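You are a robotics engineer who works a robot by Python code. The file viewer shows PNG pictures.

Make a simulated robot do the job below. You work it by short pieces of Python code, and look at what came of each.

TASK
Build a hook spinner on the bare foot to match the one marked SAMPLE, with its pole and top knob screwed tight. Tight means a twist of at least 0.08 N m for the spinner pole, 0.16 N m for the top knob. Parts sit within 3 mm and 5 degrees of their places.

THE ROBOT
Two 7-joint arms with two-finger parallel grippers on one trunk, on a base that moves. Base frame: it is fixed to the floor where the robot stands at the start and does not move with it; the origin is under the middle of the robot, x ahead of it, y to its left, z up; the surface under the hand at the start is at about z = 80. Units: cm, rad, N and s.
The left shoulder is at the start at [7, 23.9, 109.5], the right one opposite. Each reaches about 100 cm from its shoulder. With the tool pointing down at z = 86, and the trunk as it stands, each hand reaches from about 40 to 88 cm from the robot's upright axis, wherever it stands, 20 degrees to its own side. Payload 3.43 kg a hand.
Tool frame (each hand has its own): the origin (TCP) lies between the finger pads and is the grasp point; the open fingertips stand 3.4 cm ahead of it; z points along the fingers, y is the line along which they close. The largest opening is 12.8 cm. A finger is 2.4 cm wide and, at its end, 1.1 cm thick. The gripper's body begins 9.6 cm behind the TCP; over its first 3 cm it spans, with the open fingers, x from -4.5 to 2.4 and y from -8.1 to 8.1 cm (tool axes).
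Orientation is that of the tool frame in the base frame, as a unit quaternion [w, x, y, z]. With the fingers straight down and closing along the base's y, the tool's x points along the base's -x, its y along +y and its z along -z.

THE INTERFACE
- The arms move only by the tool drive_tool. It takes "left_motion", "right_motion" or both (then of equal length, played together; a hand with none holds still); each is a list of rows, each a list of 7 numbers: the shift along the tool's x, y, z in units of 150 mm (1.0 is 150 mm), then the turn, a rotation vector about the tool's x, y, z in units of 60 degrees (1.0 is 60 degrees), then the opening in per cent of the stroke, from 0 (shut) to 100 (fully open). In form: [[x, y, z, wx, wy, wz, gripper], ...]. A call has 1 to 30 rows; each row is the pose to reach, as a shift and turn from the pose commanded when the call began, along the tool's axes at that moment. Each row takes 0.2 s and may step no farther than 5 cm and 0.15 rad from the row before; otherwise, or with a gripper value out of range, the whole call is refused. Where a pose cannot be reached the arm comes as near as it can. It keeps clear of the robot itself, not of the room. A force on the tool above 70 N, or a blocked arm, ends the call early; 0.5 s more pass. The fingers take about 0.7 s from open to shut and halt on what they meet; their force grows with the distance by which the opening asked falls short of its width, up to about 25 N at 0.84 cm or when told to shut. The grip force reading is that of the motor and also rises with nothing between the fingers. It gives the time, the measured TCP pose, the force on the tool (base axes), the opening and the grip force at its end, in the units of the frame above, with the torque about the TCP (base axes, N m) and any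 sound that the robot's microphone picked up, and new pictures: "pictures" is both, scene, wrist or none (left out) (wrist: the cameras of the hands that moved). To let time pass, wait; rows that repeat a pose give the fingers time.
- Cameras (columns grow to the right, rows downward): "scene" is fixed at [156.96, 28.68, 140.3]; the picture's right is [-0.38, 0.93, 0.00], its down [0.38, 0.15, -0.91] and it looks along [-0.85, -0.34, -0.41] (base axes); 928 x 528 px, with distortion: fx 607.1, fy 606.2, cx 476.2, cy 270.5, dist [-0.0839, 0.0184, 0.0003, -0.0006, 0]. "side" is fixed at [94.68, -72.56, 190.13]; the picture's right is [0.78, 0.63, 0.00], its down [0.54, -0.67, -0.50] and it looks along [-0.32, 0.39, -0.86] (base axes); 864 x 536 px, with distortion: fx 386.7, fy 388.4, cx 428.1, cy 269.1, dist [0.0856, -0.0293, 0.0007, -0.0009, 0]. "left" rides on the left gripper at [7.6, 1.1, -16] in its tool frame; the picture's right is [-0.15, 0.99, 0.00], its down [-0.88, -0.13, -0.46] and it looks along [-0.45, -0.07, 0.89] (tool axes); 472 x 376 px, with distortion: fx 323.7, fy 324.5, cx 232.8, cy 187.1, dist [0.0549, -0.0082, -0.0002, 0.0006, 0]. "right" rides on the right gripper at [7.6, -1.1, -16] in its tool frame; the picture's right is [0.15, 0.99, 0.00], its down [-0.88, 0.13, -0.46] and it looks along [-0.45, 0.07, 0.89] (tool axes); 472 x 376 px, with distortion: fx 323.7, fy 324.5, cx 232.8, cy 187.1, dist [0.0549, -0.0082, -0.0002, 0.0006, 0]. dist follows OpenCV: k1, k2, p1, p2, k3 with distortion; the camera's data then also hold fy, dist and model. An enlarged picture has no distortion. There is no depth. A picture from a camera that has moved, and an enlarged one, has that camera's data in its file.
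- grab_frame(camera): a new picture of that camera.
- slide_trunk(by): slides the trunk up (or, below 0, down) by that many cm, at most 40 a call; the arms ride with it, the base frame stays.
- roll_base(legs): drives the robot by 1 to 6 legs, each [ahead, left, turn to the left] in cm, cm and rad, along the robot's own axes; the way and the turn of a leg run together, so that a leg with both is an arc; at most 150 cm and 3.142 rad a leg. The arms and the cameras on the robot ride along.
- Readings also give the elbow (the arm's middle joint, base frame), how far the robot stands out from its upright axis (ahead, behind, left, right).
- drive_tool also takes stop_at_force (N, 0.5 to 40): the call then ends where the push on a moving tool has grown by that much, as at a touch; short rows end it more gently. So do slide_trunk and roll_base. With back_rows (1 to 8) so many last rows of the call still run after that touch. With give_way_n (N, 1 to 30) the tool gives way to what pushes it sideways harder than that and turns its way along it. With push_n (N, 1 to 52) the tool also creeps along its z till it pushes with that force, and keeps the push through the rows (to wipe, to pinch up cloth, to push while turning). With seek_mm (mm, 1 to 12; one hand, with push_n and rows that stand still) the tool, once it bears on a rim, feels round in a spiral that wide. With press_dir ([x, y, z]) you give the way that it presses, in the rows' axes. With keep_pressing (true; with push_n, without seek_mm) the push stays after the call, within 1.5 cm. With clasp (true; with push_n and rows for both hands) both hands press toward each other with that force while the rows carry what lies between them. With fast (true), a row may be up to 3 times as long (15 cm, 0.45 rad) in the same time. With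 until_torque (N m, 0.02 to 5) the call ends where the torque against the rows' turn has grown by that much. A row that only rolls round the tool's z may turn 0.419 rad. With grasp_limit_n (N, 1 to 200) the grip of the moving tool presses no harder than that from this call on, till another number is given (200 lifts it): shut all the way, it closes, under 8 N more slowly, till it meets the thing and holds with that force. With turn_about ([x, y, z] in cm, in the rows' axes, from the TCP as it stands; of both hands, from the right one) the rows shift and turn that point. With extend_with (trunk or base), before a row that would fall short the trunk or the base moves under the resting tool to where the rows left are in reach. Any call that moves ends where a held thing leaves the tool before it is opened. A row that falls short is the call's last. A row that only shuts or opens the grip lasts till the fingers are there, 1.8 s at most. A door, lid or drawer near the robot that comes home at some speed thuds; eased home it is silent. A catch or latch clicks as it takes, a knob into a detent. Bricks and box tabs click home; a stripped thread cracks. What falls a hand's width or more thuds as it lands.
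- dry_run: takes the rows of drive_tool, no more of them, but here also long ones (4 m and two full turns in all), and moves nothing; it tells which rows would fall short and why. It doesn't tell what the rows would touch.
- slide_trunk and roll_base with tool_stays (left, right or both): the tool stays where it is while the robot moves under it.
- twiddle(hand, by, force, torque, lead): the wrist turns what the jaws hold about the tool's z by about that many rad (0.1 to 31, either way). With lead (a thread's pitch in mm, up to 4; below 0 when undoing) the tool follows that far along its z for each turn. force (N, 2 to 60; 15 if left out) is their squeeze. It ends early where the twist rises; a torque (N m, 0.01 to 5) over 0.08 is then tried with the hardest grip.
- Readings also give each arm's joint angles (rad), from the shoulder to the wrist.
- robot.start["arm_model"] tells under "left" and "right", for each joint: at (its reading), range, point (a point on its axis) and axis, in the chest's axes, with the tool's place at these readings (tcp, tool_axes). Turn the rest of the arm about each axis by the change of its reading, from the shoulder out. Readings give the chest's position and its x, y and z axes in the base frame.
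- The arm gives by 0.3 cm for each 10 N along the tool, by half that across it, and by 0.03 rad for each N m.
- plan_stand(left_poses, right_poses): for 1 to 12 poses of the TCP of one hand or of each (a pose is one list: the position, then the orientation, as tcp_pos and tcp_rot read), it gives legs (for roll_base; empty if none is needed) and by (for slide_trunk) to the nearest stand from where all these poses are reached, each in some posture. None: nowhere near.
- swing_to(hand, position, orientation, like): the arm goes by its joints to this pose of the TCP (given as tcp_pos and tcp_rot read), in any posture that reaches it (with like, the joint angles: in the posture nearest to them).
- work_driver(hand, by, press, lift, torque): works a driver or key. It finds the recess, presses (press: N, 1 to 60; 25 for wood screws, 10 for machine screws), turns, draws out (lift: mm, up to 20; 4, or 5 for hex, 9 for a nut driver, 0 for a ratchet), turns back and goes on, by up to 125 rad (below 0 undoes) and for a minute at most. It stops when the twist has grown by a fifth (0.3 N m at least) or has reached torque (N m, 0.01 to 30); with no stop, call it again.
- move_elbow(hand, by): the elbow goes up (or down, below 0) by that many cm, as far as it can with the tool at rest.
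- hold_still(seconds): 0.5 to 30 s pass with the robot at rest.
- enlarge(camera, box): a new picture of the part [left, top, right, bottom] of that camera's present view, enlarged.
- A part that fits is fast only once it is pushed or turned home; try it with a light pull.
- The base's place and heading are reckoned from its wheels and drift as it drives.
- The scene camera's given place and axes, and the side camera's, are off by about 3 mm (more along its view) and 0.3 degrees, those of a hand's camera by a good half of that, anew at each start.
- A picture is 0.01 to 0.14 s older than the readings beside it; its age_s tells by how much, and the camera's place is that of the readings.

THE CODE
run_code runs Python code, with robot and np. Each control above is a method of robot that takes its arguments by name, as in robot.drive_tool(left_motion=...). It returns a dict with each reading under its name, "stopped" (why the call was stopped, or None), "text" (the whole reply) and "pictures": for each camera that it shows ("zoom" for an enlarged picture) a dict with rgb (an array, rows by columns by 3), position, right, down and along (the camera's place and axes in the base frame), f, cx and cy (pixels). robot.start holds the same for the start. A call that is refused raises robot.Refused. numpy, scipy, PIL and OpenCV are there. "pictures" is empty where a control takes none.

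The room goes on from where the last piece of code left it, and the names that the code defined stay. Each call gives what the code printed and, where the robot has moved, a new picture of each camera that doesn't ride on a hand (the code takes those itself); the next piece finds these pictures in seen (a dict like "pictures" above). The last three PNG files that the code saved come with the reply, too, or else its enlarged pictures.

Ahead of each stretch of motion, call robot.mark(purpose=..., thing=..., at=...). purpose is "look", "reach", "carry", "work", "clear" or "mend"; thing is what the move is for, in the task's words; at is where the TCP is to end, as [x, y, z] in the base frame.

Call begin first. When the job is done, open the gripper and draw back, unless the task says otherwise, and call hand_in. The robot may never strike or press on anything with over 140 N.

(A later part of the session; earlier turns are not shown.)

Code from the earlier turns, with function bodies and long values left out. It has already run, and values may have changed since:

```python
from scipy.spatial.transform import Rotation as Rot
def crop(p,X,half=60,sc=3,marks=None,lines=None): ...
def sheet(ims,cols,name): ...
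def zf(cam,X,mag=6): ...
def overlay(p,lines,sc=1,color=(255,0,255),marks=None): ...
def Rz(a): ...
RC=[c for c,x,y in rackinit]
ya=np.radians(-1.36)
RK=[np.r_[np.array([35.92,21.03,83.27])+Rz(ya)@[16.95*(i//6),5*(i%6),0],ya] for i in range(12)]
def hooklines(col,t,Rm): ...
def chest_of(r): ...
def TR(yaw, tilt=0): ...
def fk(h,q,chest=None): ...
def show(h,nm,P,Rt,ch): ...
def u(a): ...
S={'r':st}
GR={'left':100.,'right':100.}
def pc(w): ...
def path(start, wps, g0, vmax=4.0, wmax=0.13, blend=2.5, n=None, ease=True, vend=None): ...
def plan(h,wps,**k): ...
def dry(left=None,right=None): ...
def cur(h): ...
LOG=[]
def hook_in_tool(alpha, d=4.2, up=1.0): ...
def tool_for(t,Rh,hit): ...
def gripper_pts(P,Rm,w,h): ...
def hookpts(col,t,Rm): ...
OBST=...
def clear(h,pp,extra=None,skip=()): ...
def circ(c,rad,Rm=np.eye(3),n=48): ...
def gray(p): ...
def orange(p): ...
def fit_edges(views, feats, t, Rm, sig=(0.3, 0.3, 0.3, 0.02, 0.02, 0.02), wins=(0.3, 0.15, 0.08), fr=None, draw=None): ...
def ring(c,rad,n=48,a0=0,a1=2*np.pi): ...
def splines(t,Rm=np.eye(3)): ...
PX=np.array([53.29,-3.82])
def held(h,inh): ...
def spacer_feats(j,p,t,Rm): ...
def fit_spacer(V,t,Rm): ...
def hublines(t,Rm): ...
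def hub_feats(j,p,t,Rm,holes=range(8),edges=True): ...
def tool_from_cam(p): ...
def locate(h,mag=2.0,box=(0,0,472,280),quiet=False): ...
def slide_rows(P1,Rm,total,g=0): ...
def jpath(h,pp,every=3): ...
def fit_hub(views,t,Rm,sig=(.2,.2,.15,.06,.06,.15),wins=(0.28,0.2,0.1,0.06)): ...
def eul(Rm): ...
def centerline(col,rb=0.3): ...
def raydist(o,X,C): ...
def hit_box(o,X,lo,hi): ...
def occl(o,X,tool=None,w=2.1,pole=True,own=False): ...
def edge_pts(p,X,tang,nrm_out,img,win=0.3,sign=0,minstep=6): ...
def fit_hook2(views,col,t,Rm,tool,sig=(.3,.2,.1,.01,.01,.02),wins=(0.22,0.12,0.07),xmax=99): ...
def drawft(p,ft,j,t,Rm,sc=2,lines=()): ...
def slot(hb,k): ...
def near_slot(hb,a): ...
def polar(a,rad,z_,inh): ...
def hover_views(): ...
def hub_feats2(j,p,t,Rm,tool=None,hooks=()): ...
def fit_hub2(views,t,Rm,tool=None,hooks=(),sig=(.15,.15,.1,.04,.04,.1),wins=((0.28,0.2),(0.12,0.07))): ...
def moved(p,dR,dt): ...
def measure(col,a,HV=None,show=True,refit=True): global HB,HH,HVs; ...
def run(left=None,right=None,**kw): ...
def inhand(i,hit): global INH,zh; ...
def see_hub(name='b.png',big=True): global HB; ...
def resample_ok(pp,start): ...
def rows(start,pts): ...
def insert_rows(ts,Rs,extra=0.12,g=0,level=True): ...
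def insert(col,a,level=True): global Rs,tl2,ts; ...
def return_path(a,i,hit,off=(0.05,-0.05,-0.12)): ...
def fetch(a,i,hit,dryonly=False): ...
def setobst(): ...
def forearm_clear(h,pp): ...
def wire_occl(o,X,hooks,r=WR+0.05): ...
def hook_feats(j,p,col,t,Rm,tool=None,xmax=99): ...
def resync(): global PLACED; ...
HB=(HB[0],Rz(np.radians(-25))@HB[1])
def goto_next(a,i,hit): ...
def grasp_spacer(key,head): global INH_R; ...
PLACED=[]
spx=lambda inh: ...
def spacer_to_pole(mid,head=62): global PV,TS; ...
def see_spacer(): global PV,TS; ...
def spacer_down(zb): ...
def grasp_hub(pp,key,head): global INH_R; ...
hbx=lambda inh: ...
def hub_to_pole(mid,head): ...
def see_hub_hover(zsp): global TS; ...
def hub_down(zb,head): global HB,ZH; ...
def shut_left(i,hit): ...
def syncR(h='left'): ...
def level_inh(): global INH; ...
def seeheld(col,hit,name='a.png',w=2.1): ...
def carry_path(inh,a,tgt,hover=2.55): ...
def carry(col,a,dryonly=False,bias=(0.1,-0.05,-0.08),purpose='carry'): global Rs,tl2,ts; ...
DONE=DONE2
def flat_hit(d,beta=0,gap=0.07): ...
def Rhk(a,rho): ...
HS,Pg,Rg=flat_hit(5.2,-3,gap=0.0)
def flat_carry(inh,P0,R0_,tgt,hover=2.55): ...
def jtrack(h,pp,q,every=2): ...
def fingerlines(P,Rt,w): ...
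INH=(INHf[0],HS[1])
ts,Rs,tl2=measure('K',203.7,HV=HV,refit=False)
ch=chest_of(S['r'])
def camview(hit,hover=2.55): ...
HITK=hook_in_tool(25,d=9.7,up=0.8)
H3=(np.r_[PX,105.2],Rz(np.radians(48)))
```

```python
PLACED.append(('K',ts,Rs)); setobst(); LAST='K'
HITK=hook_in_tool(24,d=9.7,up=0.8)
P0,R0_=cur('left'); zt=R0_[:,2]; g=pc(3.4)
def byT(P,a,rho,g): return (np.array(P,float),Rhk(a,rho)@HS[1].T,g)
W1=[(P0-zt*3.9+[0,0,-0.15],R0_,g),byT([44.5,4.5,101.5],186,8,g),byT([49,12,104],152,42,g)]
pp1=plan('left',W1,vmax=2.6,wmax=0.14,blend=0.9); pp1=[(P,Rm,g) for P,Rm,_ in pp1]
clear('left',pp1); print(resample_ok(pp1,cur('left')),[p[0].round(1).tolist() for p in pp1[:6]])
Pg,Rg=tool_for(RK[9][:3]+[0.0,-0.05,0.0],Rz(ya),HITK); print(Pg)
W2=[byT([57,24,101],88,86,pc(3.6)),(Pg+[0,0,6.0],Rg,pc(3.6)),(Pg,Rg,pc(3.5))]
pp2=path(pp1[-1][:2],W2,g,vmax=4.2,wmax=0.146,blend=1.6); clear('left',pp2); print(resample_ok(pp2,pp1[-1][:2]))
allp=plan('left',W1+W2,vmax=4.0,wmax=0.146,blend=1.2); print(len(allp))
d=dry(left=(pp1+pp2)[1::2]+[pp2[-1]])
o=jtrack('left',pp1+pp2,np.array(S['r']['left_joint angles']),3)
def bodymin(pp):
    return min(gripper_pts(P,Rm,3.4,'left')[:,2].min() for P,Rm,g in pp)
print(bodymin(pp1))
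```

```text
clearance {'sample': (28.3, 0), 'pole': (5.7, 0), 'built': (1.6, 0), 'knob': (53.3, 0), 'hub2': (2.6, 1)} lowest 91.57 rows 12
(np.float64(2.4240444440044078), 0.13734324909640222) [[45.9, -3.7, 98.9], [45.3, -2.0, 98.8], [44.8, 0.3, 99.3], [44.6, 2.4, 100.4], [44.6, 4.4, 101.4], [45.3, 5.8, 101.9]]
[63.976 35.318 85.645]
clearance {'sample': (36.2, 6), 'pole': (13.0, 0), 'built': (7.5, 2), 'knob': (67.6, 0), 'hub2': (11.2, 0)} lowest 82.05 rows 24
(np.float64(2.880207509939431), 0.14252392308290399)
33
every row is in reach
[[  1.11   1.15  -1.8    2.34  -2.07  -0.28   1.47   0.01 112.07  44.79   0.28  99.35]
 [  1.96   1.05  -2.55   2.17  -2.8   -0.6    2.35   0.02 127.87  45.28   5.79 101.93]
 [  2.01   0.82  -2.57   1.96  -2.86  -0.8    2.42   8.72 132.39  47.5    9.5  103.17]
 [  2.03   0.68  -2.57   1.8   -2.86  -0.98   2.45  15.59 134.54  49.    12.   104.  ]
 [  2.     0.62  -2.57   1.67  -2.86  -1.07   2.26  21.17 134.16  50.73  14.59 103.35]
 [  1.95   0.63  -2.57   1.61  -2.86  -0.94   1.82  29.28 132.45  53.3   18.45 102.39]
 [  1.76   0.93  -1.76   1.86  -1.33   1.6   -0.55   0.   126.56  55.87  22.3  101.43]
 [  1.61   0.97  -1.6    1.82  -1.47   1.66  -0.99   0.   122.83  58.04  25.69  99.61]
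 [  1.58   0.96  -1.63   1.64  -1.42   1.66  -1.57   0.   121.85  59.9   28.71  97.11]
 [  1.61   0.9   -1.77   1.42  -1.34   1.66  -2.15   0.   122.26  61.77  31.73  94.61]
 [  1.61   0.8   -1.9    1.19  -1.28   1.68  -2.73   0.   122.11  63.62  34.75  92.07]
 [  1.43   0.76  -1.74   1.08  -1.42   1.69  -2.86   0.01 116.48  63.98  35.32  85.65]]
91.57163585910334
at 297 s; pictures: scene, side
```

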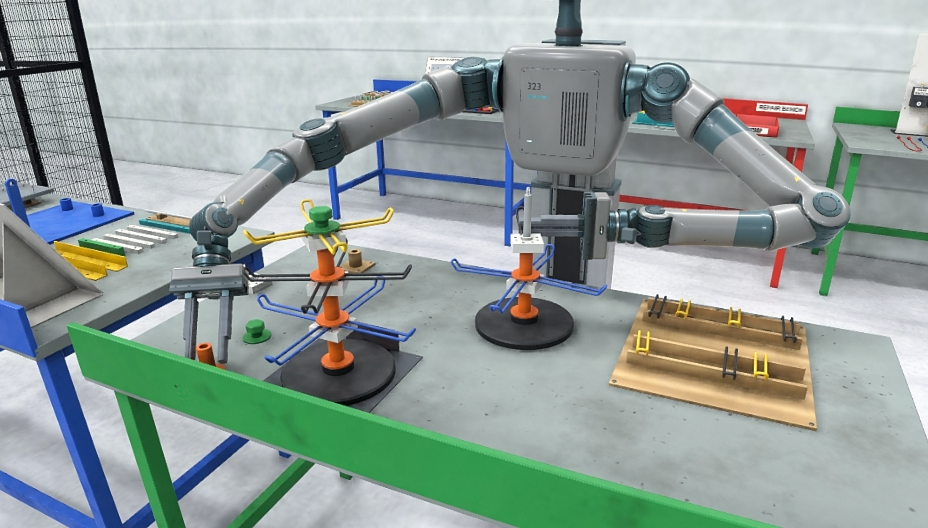

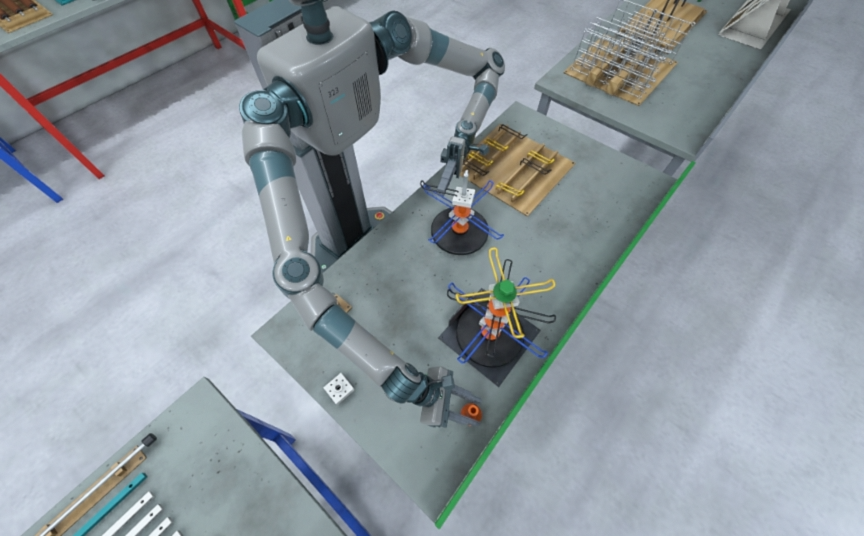

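```python
def dls(h,pp,q,every=2,lam=0.02,sub=4):
    out=[]; prev=fk(h,q,ch)[:2]
    for P,Rm,g in pp:
        for s in range(1,sub+1):
            Pt=prev[0]+(P-prev[0])*s/sub; Rt=Rot.from_rotvec(Rot.from_matrix(Rm@prev[1].T).as_rotvec()*s/sub).as_matrix()@prev[1]
            for it in range(3):
                p,Rc,pts,ax=fk(h,q,ch); J=np.r_[np.cross(ax,p-pts).T/100,ax.T*0.3]
                e=np.r_[(Pt-p)/100,Rot.from_matrix(Rt@Rc.T).as_rotvec()*0.3]
                q=q+J.T@np.linalg.solve(J@J.T+lam**2*np.eye(6),e)
        prev=(P,Rm); out.append(np.r_[q,np.linalg.norm(e)*100,pts[3][2],P])
    out=np.array(out)
    with np.printoptions(linewidth=200,suppress=True): print(out[::-1][::every][::-1].round(2))
    return out
W1=[(P0-zt*3.9+[0.25,0,-0.15],Rz(np.radians(-10))@R0_,g),byT([45,4.5,101.3],181,10,g),byT([49,12,104],150,44,g)]
pp1=plan('left',W1,vmax=2.4,wmax=0.13,blend=0.9); pp1=[(P,Rm,g) for P,Rm,_ in pp1]
OB0=OBST['built']; OBST['blue']=np.concatenate([hookpts(c,t,Rm) for c,t,Rm in DONE])
clear('left',pp1); print(resample_ok(pp1,cur('left')),[p[0].round(1).tolist() for p in pp1[:6]]); del OBST['blue']
pp2=path(pp1[-1][:2],W2,g,vmax=4.2,wmax=0.146,blend=1.6)
o=dls('left',pp1+pp2,np.array(S['r']['left_joint angles']))
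d=dry(left=pp1+pp2[1::2])
```

```text
clearance {'sample': (28.2, 0), 'pole': (5.7, 0), 'built': (1.6, 0), 'knob': (53.2, 0), 'hub2': (2.6, 0), 'blue': (5.4, 1)} lowest 91.57 rows 13
(np.float64(2.192319103513014), 0.11963954203935274) [[46.0, -3.8, 98.9], [45.6, -2.3, 98.9], [45.1, -0.2, 99.1], [45.1, 1.8, 100.0], [45.0, 3.8, 100.9], [45.4, 5.2, 101.6]]
[[  0.59   1.    -1.17   2.32  -0.57   0.03  -0.1    0.   101.16  46.02  -3.79  98.91]
 [  0.57   1.08  -1.07   2.24  -0.51   0.35  -0.09   0.   103.34  45.12  -0.2   99.12]
 [  0.78   1.17  -1.15   2.18  -0.56   0.61   0.07   0.   108.79  45.04   3.76 100.94]
 [  0.98   1.16  -1.2    2.1   -0.68   0.86   0.22   0.   111.59  45.99   6.35 101.97]
 [  1.13   1.11  -1.22   2.01  -0.78   1.12   0.3    0.   113.5   47.19   8.6  102.78]
 [  1.26   1.04  -1.25   1.92  -0.86   1.36   0.33   0.   115.36  48.39  10.85 103.59]
 [  1.32   1.    -1.27   1.89  -0.9    1.48   0.33   0.   116.36  49.    12.   104.  ]
 [  1.35   0.97  -1.27   1.85  -0.95   1.56   0.23   0.   116.79  49.89  13.34 103.67]
 [  1.39   0.94  -1.28   1.81  -1.07   1.7    0.02   0.   117.65  51.64  15.96 103.01]
 [  1.42   0.92  -1.29   1.81  -1.22   1.79  -0.19   0.   118.4   53.39  18.58 102.36]
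 [  1.44   0.92  -1.31   1.84  -1.38   1.83  -0.41   0.   118.96  55.13  21.2  101.7 ]
 [  1.45   0.95  -1.33   1.89  -1.55   1.82  -0.65   0.   119.21  56.85  23.79 101.  ]
 [  1.42   0.96  -1.33   1.81  -1.55   1.79  -1.01   0.   118.53  58.14  25.85  99.47]
 [  1.4    0.96  -1.33   1.69  -1.52   1.79  -1.39   0.   117.8   59.36  27.84  97.83]
 [  1.38   0.93  -1.34   1.56  -1.51   1.81  -1.76   0.   117.12  60.59  29.82  96.19]
 [  1.37   0.89  -1.36   1.42  -1.52   1.85  -2.14   0.   116.49  61.81  31.81  94.55]
 [  1.36   0.84  -1.39   1.26  -1.54   1.89  -2.52   0.   115.94  63.04  33.79  92.91]
 [  1.34   0.79  -1.42   1.12  -1.58   1.88  -2.82   0.   114.7   63.96  35.3   89.7 ]
 [  1.28   0.77  -1.44   1.08  -1.6    1.82  -2.85   0.   112.85  63.98  35.32  85.65]]
every row is in reach
at 297 s; pictures: scene, side
```

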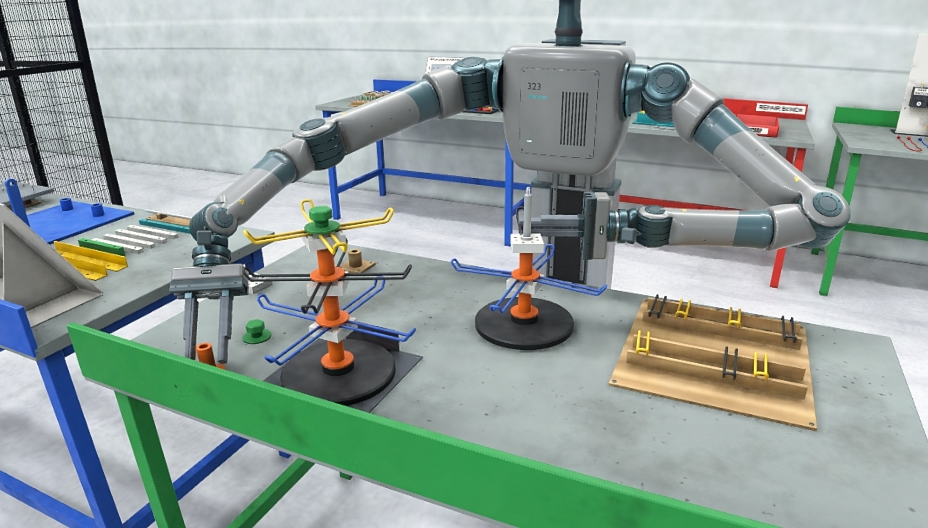

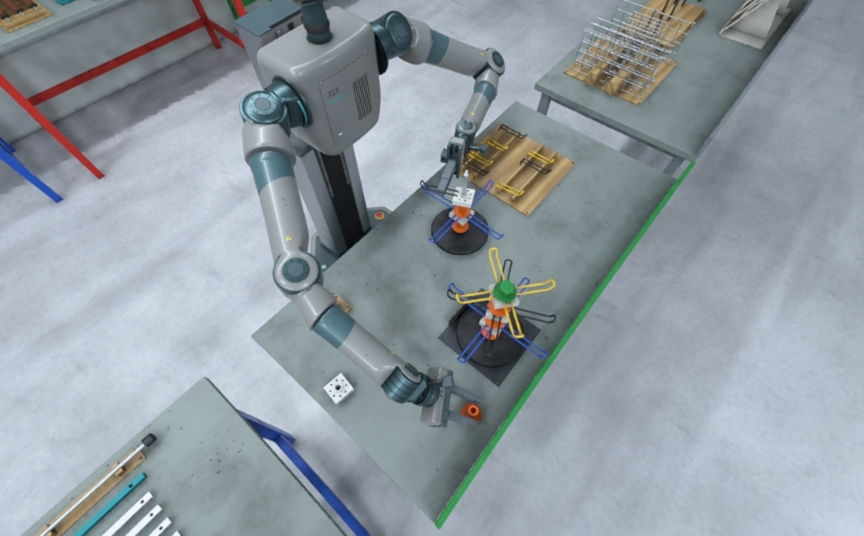

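```python
robot.mark(purpose='clear',thing='black hook',at=pp1[-1][0].tolist())
r=run(left=[(P0,R0_,g)])
r=run(left=pp1); print(r['left_joint angles'])
d=dry(left=pp2)
if 'every row' in d['text'] and not r['stopped']:
    robot.mark(purpose='reach',thing='black hook',at=Pg.tolist())
    r=run(left=pp2); print(r['left_joint angles'])
    X=RK[9][:3]+Rz(ya)@[9.7,0,0]
    L=hooklines('K',RK[9][:3],Rz(ya))+fingerlines(*cur('left'),3.5)
    zh=zf('left',X+[-4,0,0],1.0)
    sheet([crop(zf('scene',X),X,150,2,lines=L)[0],crop(zf('side',X),X,150,2,lines=L)[0],overlay(zh,L,2).crop((172,0,772,600))],3,'a.png')
    see_hub()
```

```text
left meas-cmd [-0.   -0.02 -0.08] [-0.01  0.09 -0.22] F [1.0, -0.2, 0.2] T [0.0, -0.01, -0.02] w 3.42 t 297.3
left meas-cmd [0.06 0.03 0.07] [0.21 0.09 0.12] F [-0.2, 0.9, -0.6] T [0.0, 0.01, 0.02] w 3.42 t 300.4
[1.316, 1.009, -1.253, 1.906, -0.899, 1.475, 0.344]
every row is in reach
left meas-cmd [-0.1   0.   -0.04] [ 0.05  0.37 -0.06] F [0.0, 0.1, 0.1] T [-0.02, 0.0, 0.05] w 3.59 t 305.8
[1.358, 0.78, -1.574, 1.107, -1.513, 1.77, -2.834]
hub [53.324 -3.803 97.025] [23.44 -3.12  0.1 ] tilt 3.13 (346, 0.006)
at 306 s; pictures: scene, side, a.png, b.png
```

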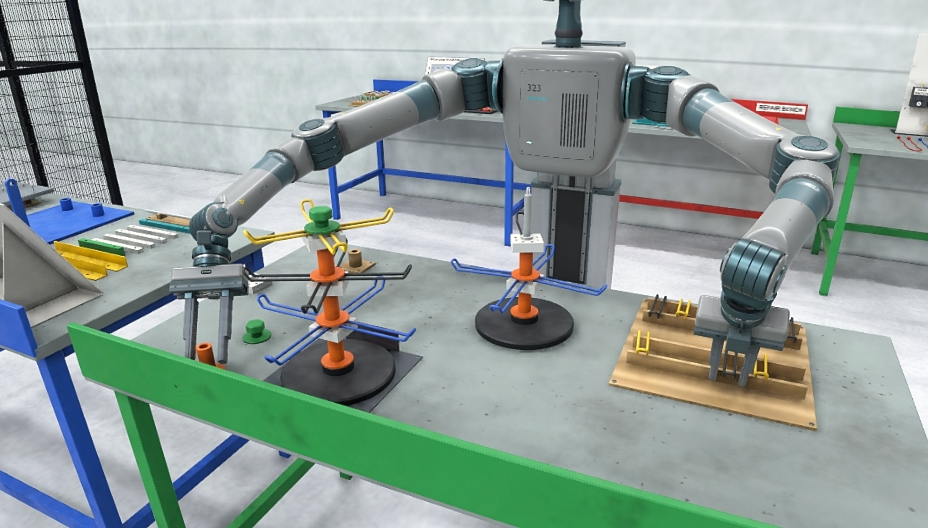

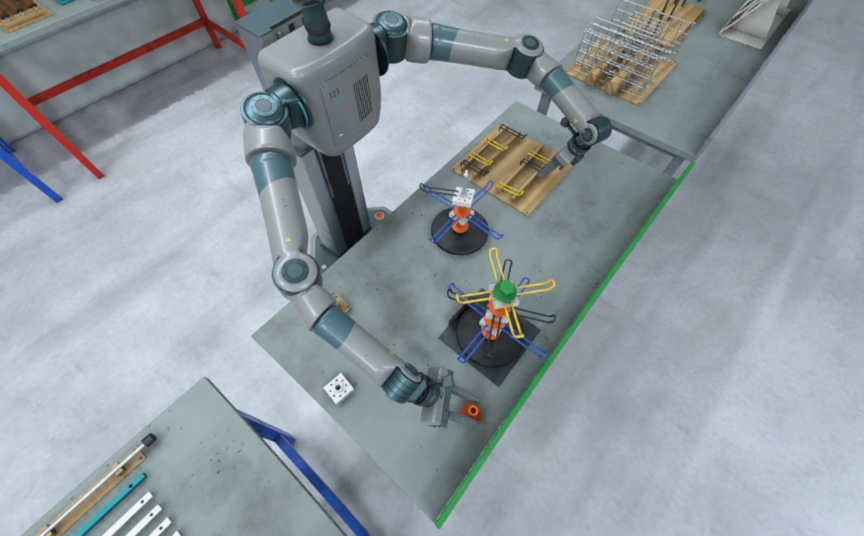

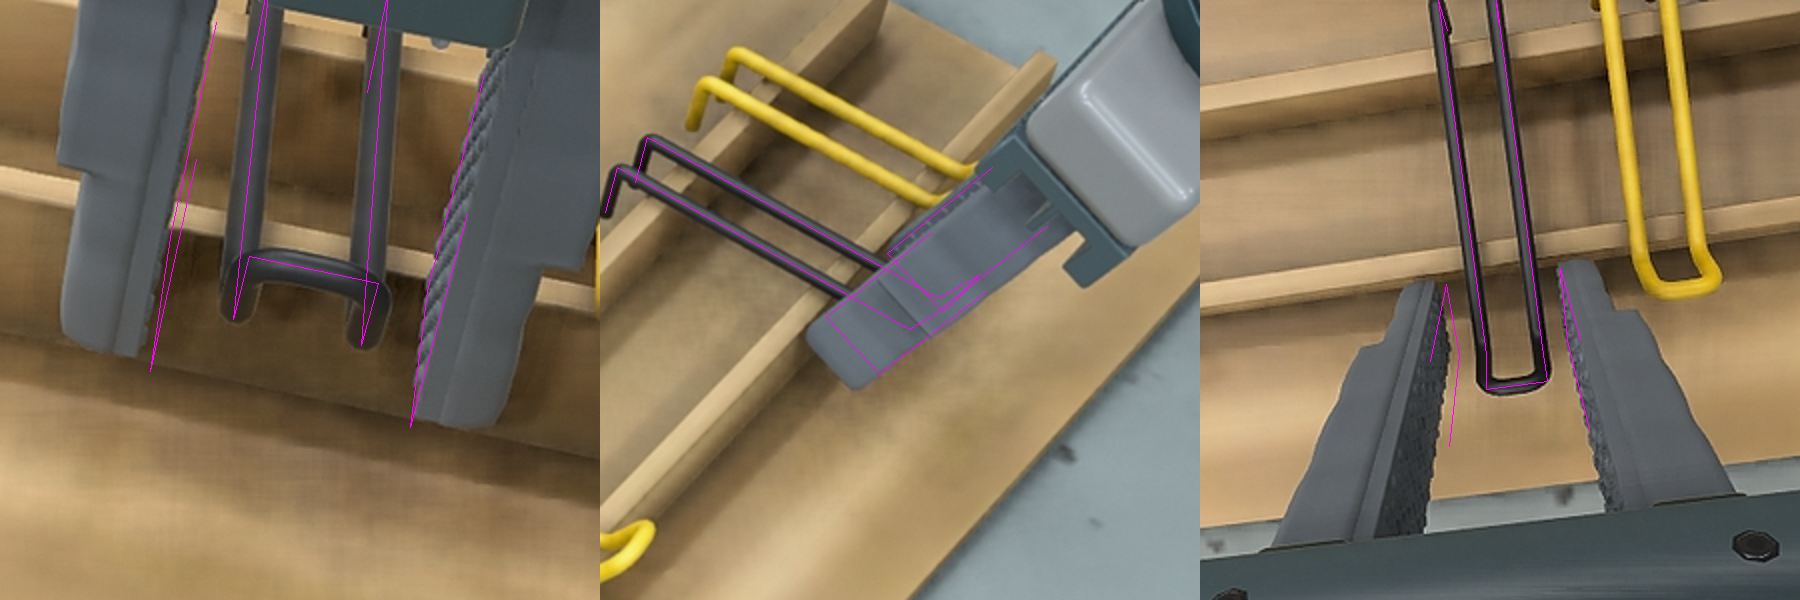

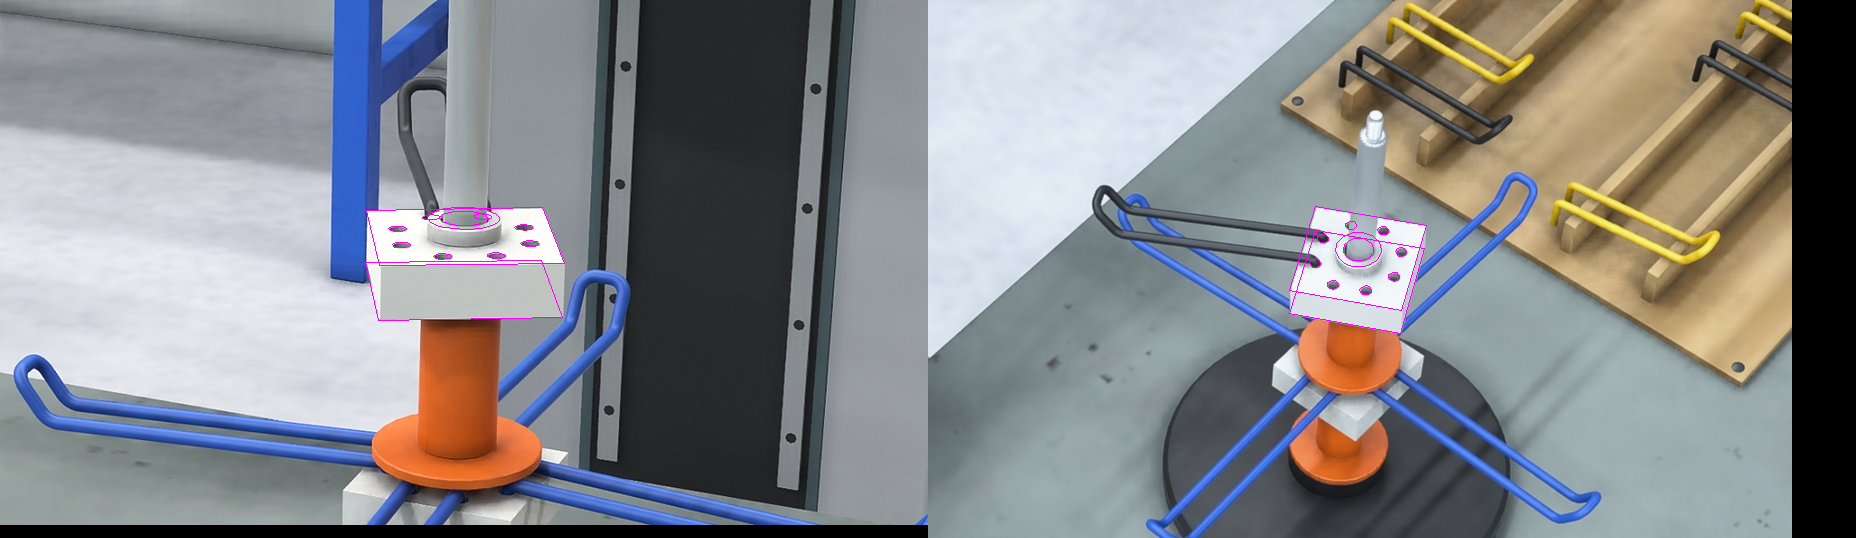

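```python
def inhand2(i,hit,limit=18):
    global INH,zh
    P0,R0_=cur('left'); robot.mark(purpose='reach',thing={'K':'black','Y':'yellow'}[RC[i]]+' hook',at=P0.tolist())
    if GR['left']>0: r=run(left=[(P0,R0_,0)],grasp_limit_n=limit); print('grip',r['left_grip_force'])
    zh=zf('left',RK[i][:3]+[5,0,0],1.4); tl=tool_from_cam(zh); t,Rm=tl[0]+tl[1]@hit[0],tl[1]@hit[1]
    t,Rm,n,e,ft=fit_hook2([zh],RC[i],t,Rm,tl,sig=(.3,.2,.15,.003,.005,.02),wins=(0.3,0.15,0.07))
    INH=(tl[1].T@(t-tl[0]),hit[1]); print('in hand',INH[0],'nominal',hit[0],eul(hit[1].T@tl[1].T@Rm),n,e)
    drawft(zh,ft,0,t,Rm,2).save('c.png')
inhand2(9,HITK)
```

```text
left meas-cmd [-0.1   0.04 -0.05] [ 0.16  0.12 -0.08] F [-0.1, 0.3, -0.3] T [0.02, 0.05, 0.0] w 2.16 t 306.5
grip 16.6
in hand [8.657 0.01  6.581] nominal [8.861 0.    6.545] [-0.21 -0.08  0.13] [148] 0.003
at 307 s; pictures: scene, side, c.png
```

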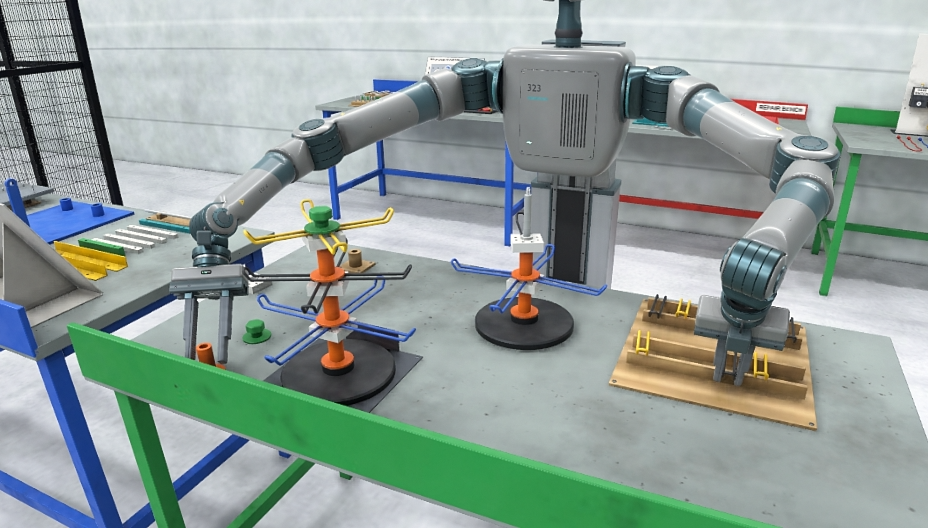

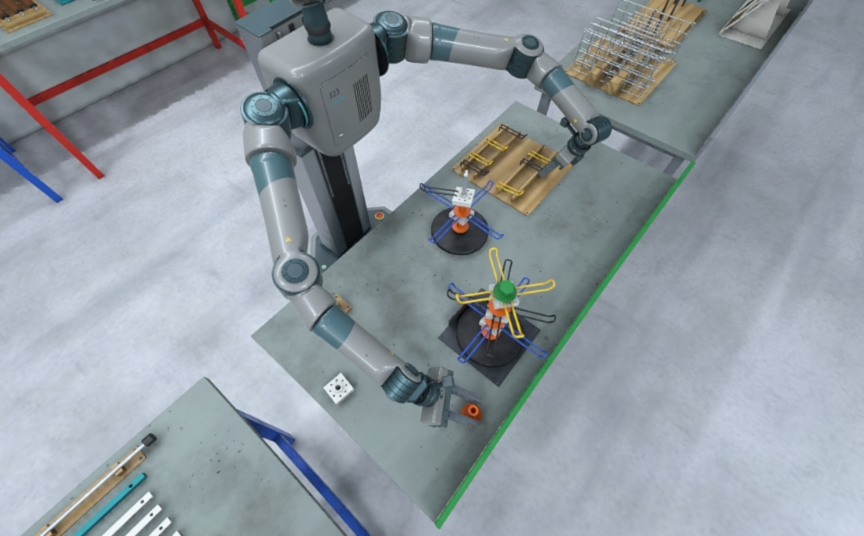

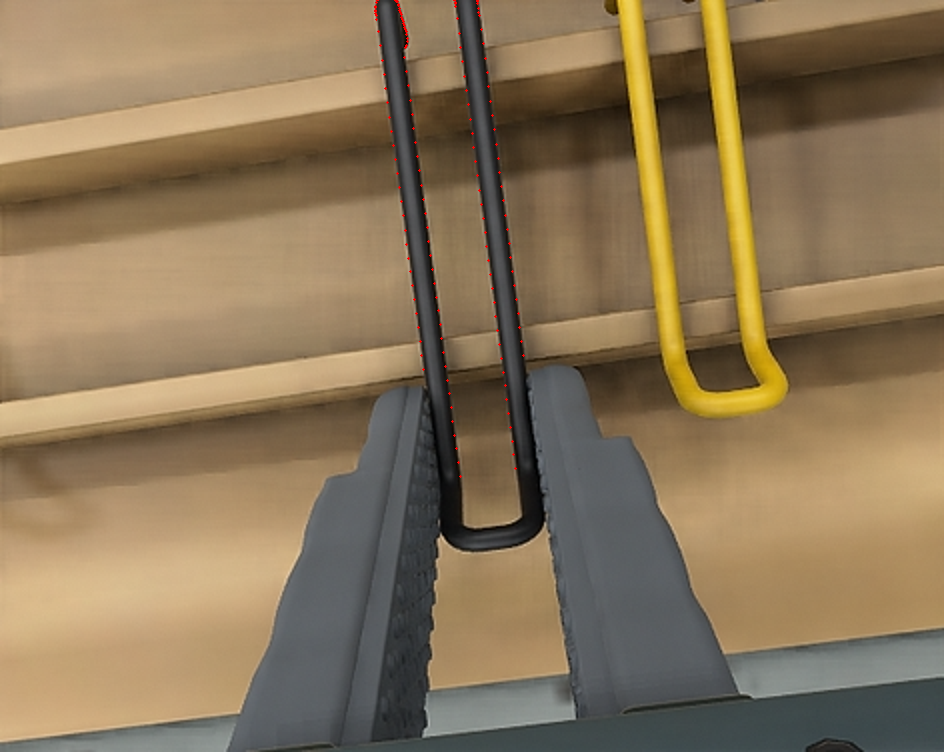

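```python
VM=3.2
def hover_views():
    P,Rt=cur('left'); X=P+Rt@INH[0]
    return [zf('scene',X),zf('side',X),zf('left',X+(Rt@INH[1])@[1.5,0,-1],2.2)]
pp=carry('K',23.4)
```

```text
clearance {'sample': (16.9, 16), 'pole': (2.0, 16), 'built': (4.2, 16), 'knob': (53.0, 16), 'hub2': (1.4, 16)} lowest 83.0 rows 17
(np.float64(3.1549395352449188), 0.04344386067156089)
every row is in reach
left meas-cmd [-0.02  0.09 -0.03] [ 0.27  0.34 -0.07] F [0.4, -0.2, -1.1] T [-0.01, 0.0, -0.01] w 2.16 t 311.1
[1.705, 0.421, -1.66, 1.354, -1.089, 1.653, -1.794]
hub [53.324 -3.803 97.025] [23.44 -3.12  0.1 ]  handcam (55, 0.003) true-cmd [-0.03  0.12  0.06]
tip in slot frame: hand only [0.053 0.101 0.946] all [0.   0.09 0.9 ] rot [-0.3  -0.02  0.46] [80, 191, 154] 0.008 inh [8.707 0.008 6.649]
at 311 s; pictures: scene, side, a.png
```

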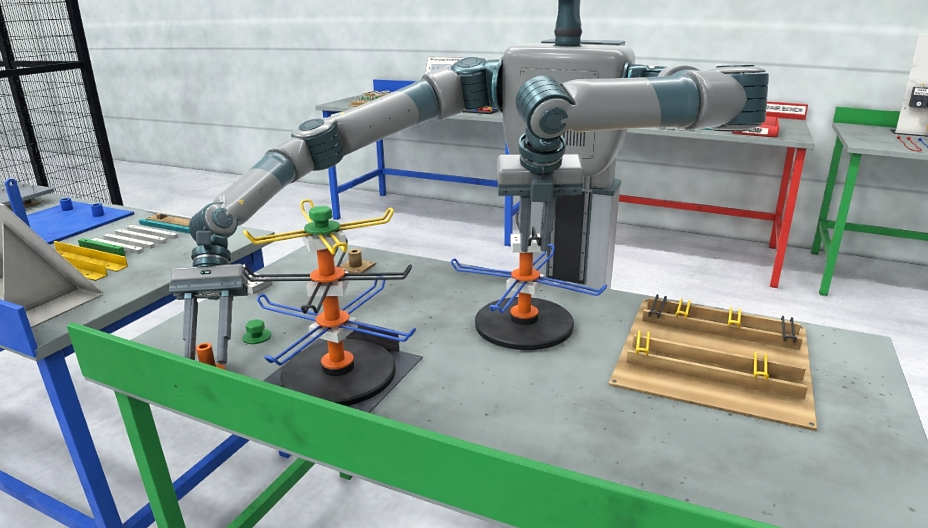

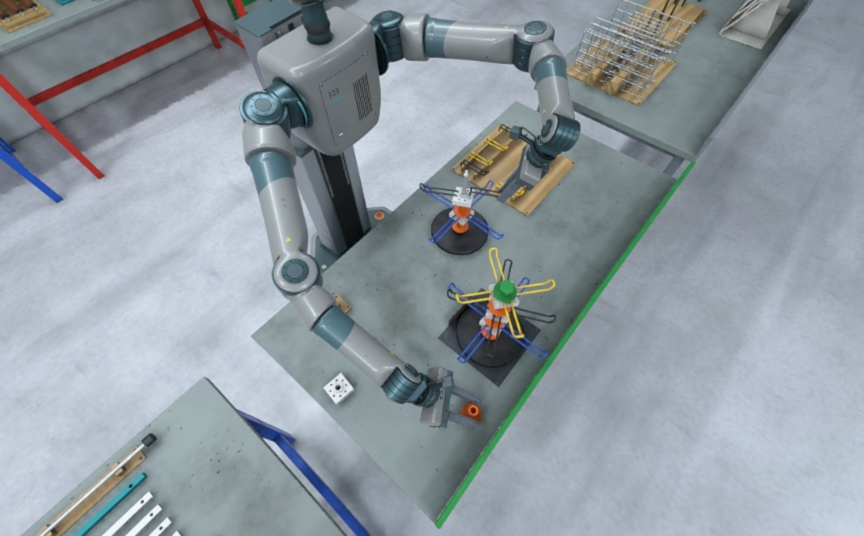

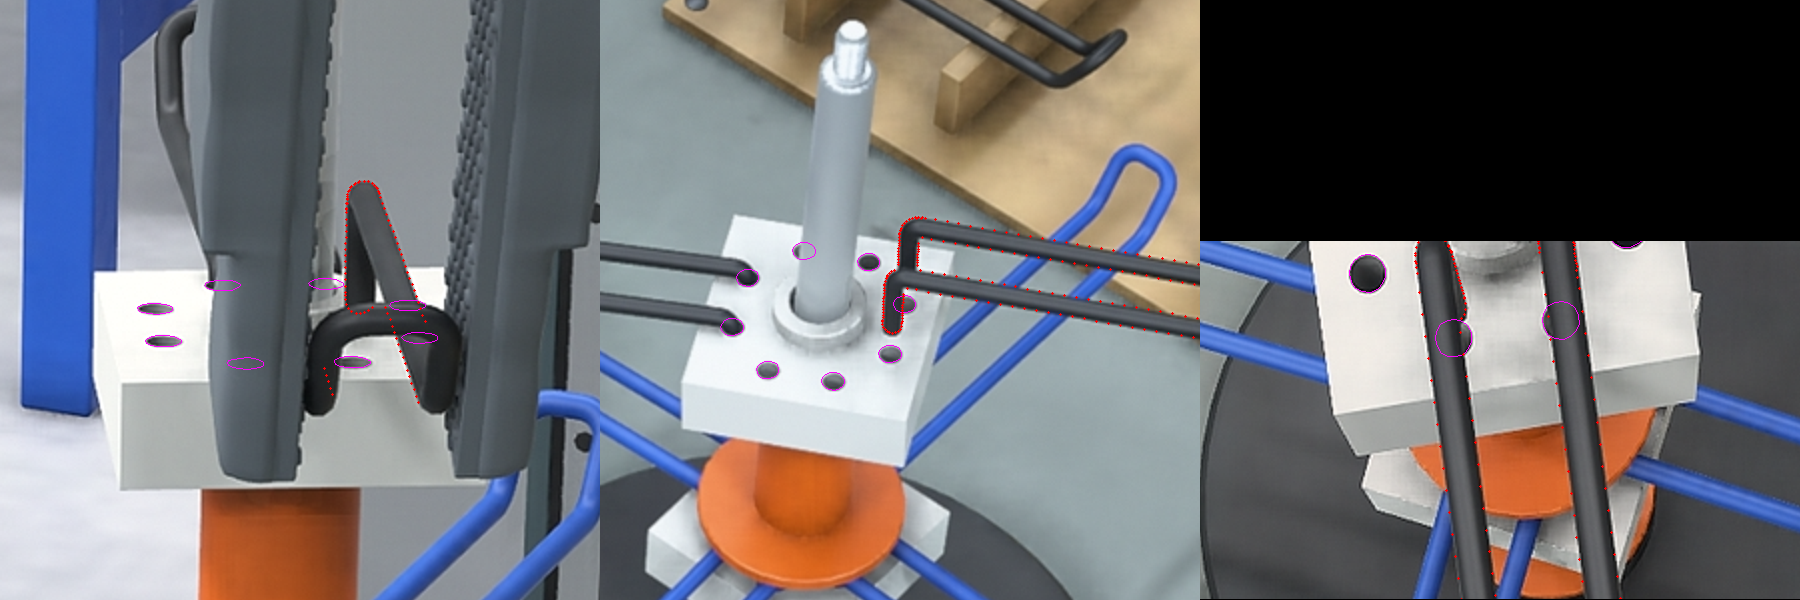

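```python
insert('K',23.4)
```

```text
left meas-cmd [-0.12  0.05  0.12] [0.16 0.18 0.03] F [1.3, 0.8, 0.8] T [-0.02, 0.12, 0.0] w 2.16 t 313.5
hub [53.241 -3.834 96.958] [23.52 -0.2   0.01] (259, 0.008) handcam (26, 0.003) true-cmd [-0.13  0.09  0.08]
tip in slot frame: hand only [-0.037 -0.051 -1.737] all [-0.011 -0.052 -1.636] rot [ 0.21  0.35 -0.25] [52, 120, 123] 0.006 inh [8.711 0.007 6.494]
at 314 s; pictures: scene, side, a.png
```

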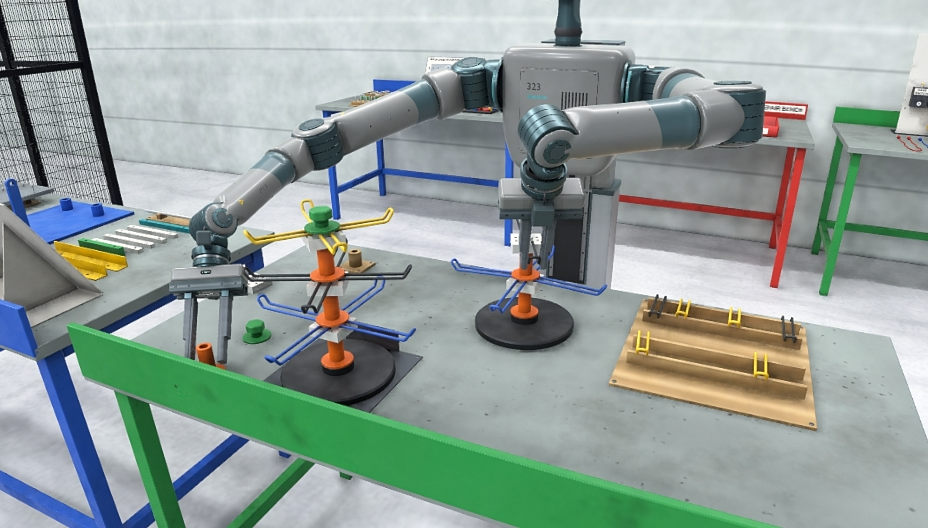

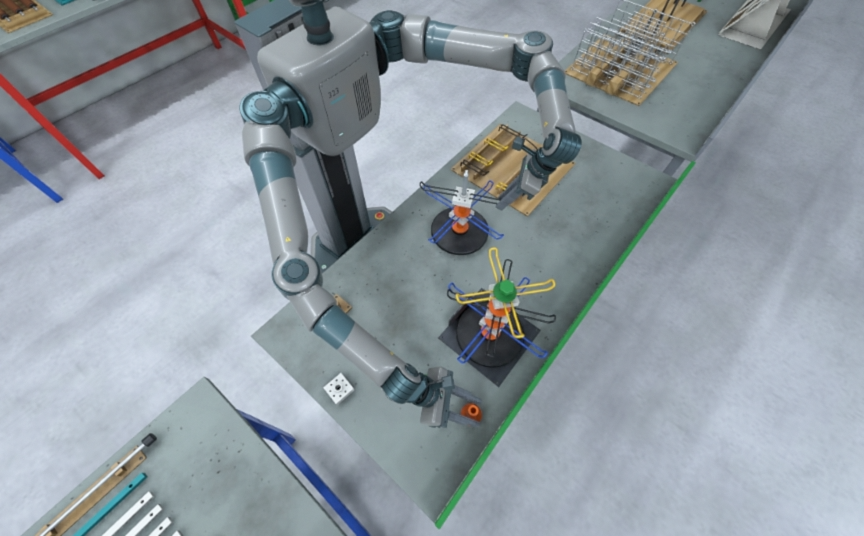

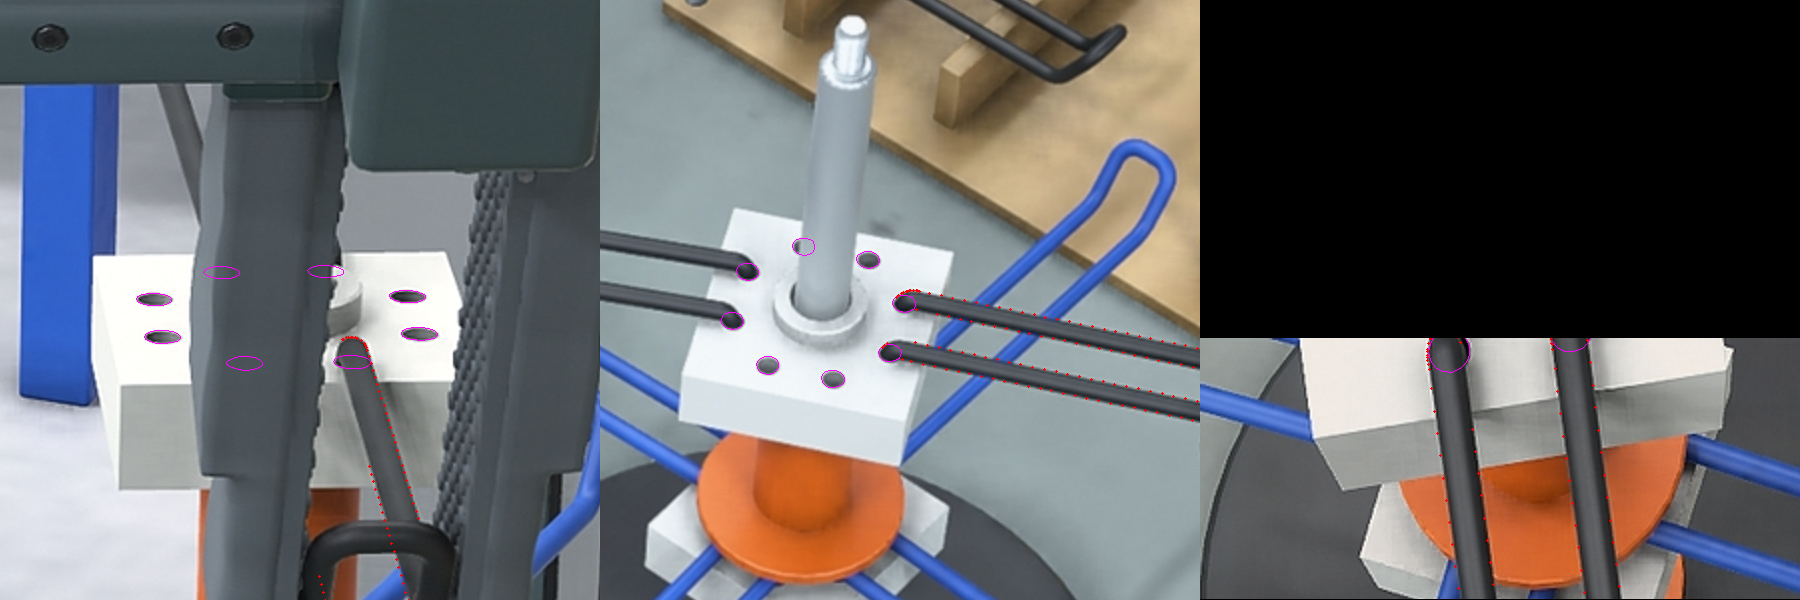

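```python
PLACED.append(('K',ts,Rs)); setobst(); LAST='K'
def return_path(a,i,hit,off=(0.12,-0.03,0.0),tgt=None):
    P0,R0_=cur('left'); Pg,Rg=tool_for(RK[i][:3]+off,Rz(ya),hit) if tgt is None else tgt
    al=np.degrees(np.arccos(-R0_[2,2])); al2=np.degrees(np.arccos(-Rg[2,2])); g=pc(3.6)
    zc=P0[2]+5.0; W=[(P0+[0,0,4.4]+np.r_[u(a),0]*0.5,R0_,g)]
    def at(pos_a,rad,head,z_): return (np.r_[PX+rad*u(pos_a),z_],TR(head,-(al+al2)/2),g)
    if a<0: W+=[at(0,12,a*0.62,zc+0.5),at(60,17,a*0.25,zc)]
    elif a<70: W+=[at(a+50,19,a*0.5,zc-1)]
    elif a<160: W+=[at(100,21,a*0.66,zc)]
    else: W+=[at(a-45,11.5,a*0.86,zc),at(120,15,a*0.66,zc),at(98,25,a*0.38,(zc+Pg[2]+9)/2)]
    W+=[(Pg+[0,0,7.0],Rg,g),(Pg,Rg,pc(3.5))]
    return plan('left',W,vmax=4.2,wmax=0.146,blend=1.7)
def carry_wps(P0,R0_,inh,a,tgt,hover=2.55):
    t,Rk=tgt; zc=t[2]+5.6; W=[(P0+[0,0,7.5],R0_,0)]
    def at(pos_a,rad,head,z_): return (*tool_for(np.r_[PX+rad*u(pos_a),z_],Rz(np.radians(head)),inh),0)
    if a<0: W+=[at(85,13,a*0.1,zc),at(5,6.0,a*0.55,zc+0.3)]
    elif a<70: W+=[at(a+40,10,a*0.8,zc-0.3)]
    elif a<160: W+=[at(100,11,a*0.80,zc-0.3)]
    else: W+=[at(92,17,a*0.42,zc-1),at(115,7.0,a*0.72,zc+0.4),at(a-45,4.4,a*0.90,zc+0.1)]
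    W.append((*tool_for(t+Rk@[0.9,0,0]+[0,0,4.6],Rk,inh),0))
    W.append((*tool_for(t+Rk@[0,0,hover],Rk,inh),0))
    return W
def carry_path(inh,a,tgt,hover=2.55):
    return plan('left',carry_wps(*cur('left'),inh,a,tgt,hover),vmax=VM,wmax=0.146,blend=1.8)
def rehearse(a0,i,hit,a1,col,tgt=None):
    pp=return_path(a0,i,hit,tgt=tgt); clear('left',pp[2:]); t,Rk=near_slot(HB,a1)
    pc_=path(pp[-1][:2],carry_wps(*pp[-1][:2],hit,a1,(t,Rk)),0,vmax=VM,wmax=0.146,blend=1.8); clear('left',pc_,hookpts(col,*hit))
    seq=pp[::-1][::3][::-1]+pc_[::-1][::2][::-1]+[(*tool_for(t,Rk,hit),0)]
    print(len(seq),camview(hit)); d=dry(left=seq); return pp,pc_
for al_ in (22,):
    H_=hook_in_tool(al_,d=9.7,up=0.8); pp,pc_=rehearse(23.5,0,H_,-66.5,'K')
o=dls('left',pp+pc_,np.array(S['r']['left_joint angles']),4)
```

```text
clearance {'sample': (20.7, 0), 'pole': (10.3, 0), 'built': (1.6, 0), 'knob': (56.1, 0), 'hub2': (8.4, 1)} lowest 82.08 rows 11
clearance {'sample': (7.1, 18), 'pole': (2.2, 22), 'built': (1.8, 22), 'knob': (41.7, 22), 'hub2': (1.3, 22)} lowest 83.01 rows 23
18 [(227, 8), (201, 12), (228, 14), (203, 18), (256, 19), (178, 32)]
every row is in reach
[[  1.7    0.56  -1.64   1.44  -1.08   1.73  -1.93   0.   126.44  61.85   8.25 105.48]
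 [  1.63   0.84  -1.69   1.82  -1.2    1.68  -2.07   0.   123.34  52.7   17.57  98.98]
 [  1.45   0.93  -1.78   1.96  -1.43   1.52  -2.15   0.   117.81  46.71  20.75  86.89]
 [  1.53   0.95  -1.75   1.99  -1.35   1.59  -2.13   0.   120.11  46.88  20.63  91.83]
 [  1.63   0.75  -1.69   1.76  -1.23   1.72  -2.18   0.   123.52  54.49  15.29  99.05]
 [  1.71   0.49  -1.65   1.38  -1.17   1.85  -2.33   0.   126.8   63.11   9.21 105.56]
 [  1.72   0.18  -1.65   1.09  -1.22   1.93  -2.6    0.   127.79  66.56  -1.67 107.17]
 [  1.72  -0.06  -1.65   1.02  -1.3    1.95  -2.89   0.   128.03  64.38 -12.17 106.82]
 [  1.7   -0.07  -1.66   1.29  -1.34   1.89  -2.94   0.   127.17  58.3  -15.51 103.96]]
at 314 s; pictures: scene, side
```

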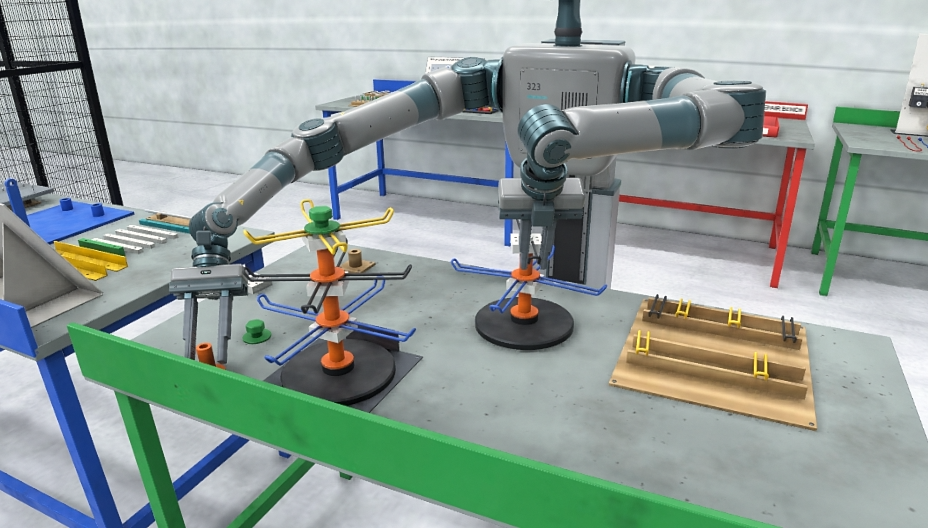

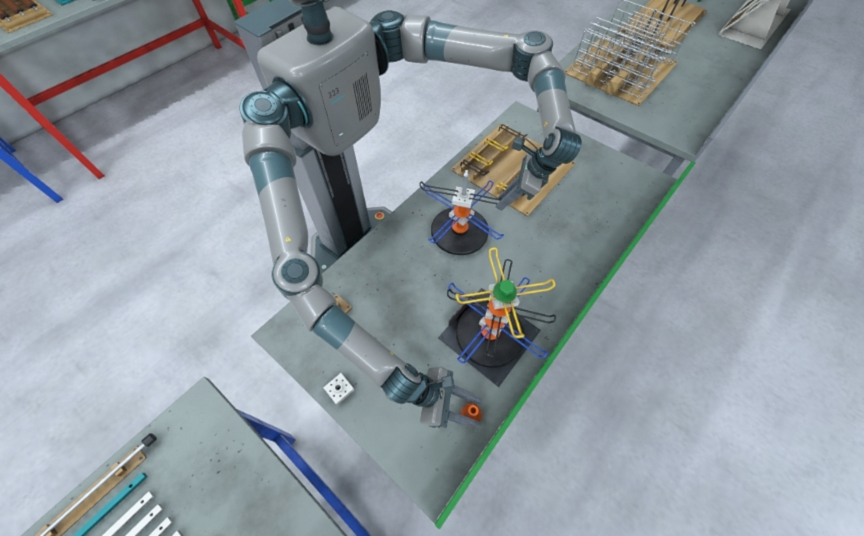

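```python
def finger_gap(pp,start,obst,w=3.6,sub=3):
    # exact distance from obstacle points to the two finger boxes, along the rows
    out=[]; prev=start
    for P,Rm,g in pp:
        best_=9
        for s in range(1,sub+1):
            Pt=prev[0]+(P-prev[0])*s/sub; Rt=Rot.from_rotvec(Rot.from_matrix(Rm@prev[1].T).as_rotvec()*s/sub).as_matrix()@prev[1]
            Y=(obst-Pt)@Rt; dx=np.maximum(abs(Y[:,0])-1.2,0); dy=np.maximum(abs(abs(Y[:,1])-(w/2+0.65))-0.65,0); dz=np.maximum(np.maximum(Y[:,2]-3.4,-9.6-Y[:,2]),0)
            best_=min(best_,np.sqrt(dx**2+dy**2+dz**2).min()-0.24)
        out.append(round(float(best_),1)); prev=(P,Rm)
    return out
HITK=hook_in_tool(21,d=9.7,up=0.8)
pp=return_path(23.5,0,HITK); print(finger_gap(pp,cur('left'),OBST['built']),[p[0].round(1).tolist() for p in pp[:4]])
def fetch2(a,i,hit,pp=None,shut=True):
    name={'B':'blue','K':'black','Y':'yellow'}
    pp=pp or return_path(a,i,hit); print(resample_ok(pp,cur('left')),len(pp)); d=dry(left=pp)
    if 'every row' not in d['text'] or len(pp)>29: return
    P0,R0_=cur('left')
    robot.mark(purpose='clear',thing=name[LAST]+' hook',at=P0.tolist())
    r=run(left=[(P0,R0_,pc(3.6))])
    robot.mark(purpose='reach',thing=name[RC[i]]+' hook',at=pp[-1][0].tolist())
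    r=run(left=pp+([(pp[-1][0],pp[-1][1],0)] if shut else []),grasp_limit_n=18); print(r['left_joint angles'],r['left_grip_force'])
    if shut and not r['stopped']: inhand2(i,hit)
    see_hub()
if min(finger_gap(pp,cur('left'),OBST['built']))>=0.55: fetch2(23.5,0,HITK)
```

```text
[0.6, 0.8, 0.9, 1.7, 5.2, 9.0, 6.3, 4.2, 3.9, 5.4, 6.7, 6.2, 6.0] [[65.1, 1.2, 102.5], [65.1, 1.8, 104.9], [63.7, 4.7, 105.6], [61.9, 8.3, 105.5]]
(np.float64(4.04487305839089), 0.05805679334270526) 13
every row is in reach
left meas-cmd [-0.1  -0.02  0.02] [ 0.21  0.53 -0.01] F [-0.1, -0.3, 0.6] T [-0.02, -0.02, -0.01] w 3.65 t 314.1
left meas-cmd [0.   0.13 0.01] [ 0.18  0.2  -0.19] F [-0.6, -0.3, 0.1] T [-0.01, 0.04, -0.02] w 2.16 t 318.6
[1.436, 0.937, -1.787, 1.979, -1.463, 1.503, -2.142] 16.3
in hand [ 8.908 -0.02   6.206] nominal [9.056 0.    6.076] [-0.02 -0.03  0.09] [126] 0.003
hub [53.235 -3.848 96.959] [23.5  -0.05  0.03] tilt 0.05 (291, 0.006)
at 319 s; pictures: scene, side, c.png, b.png
```

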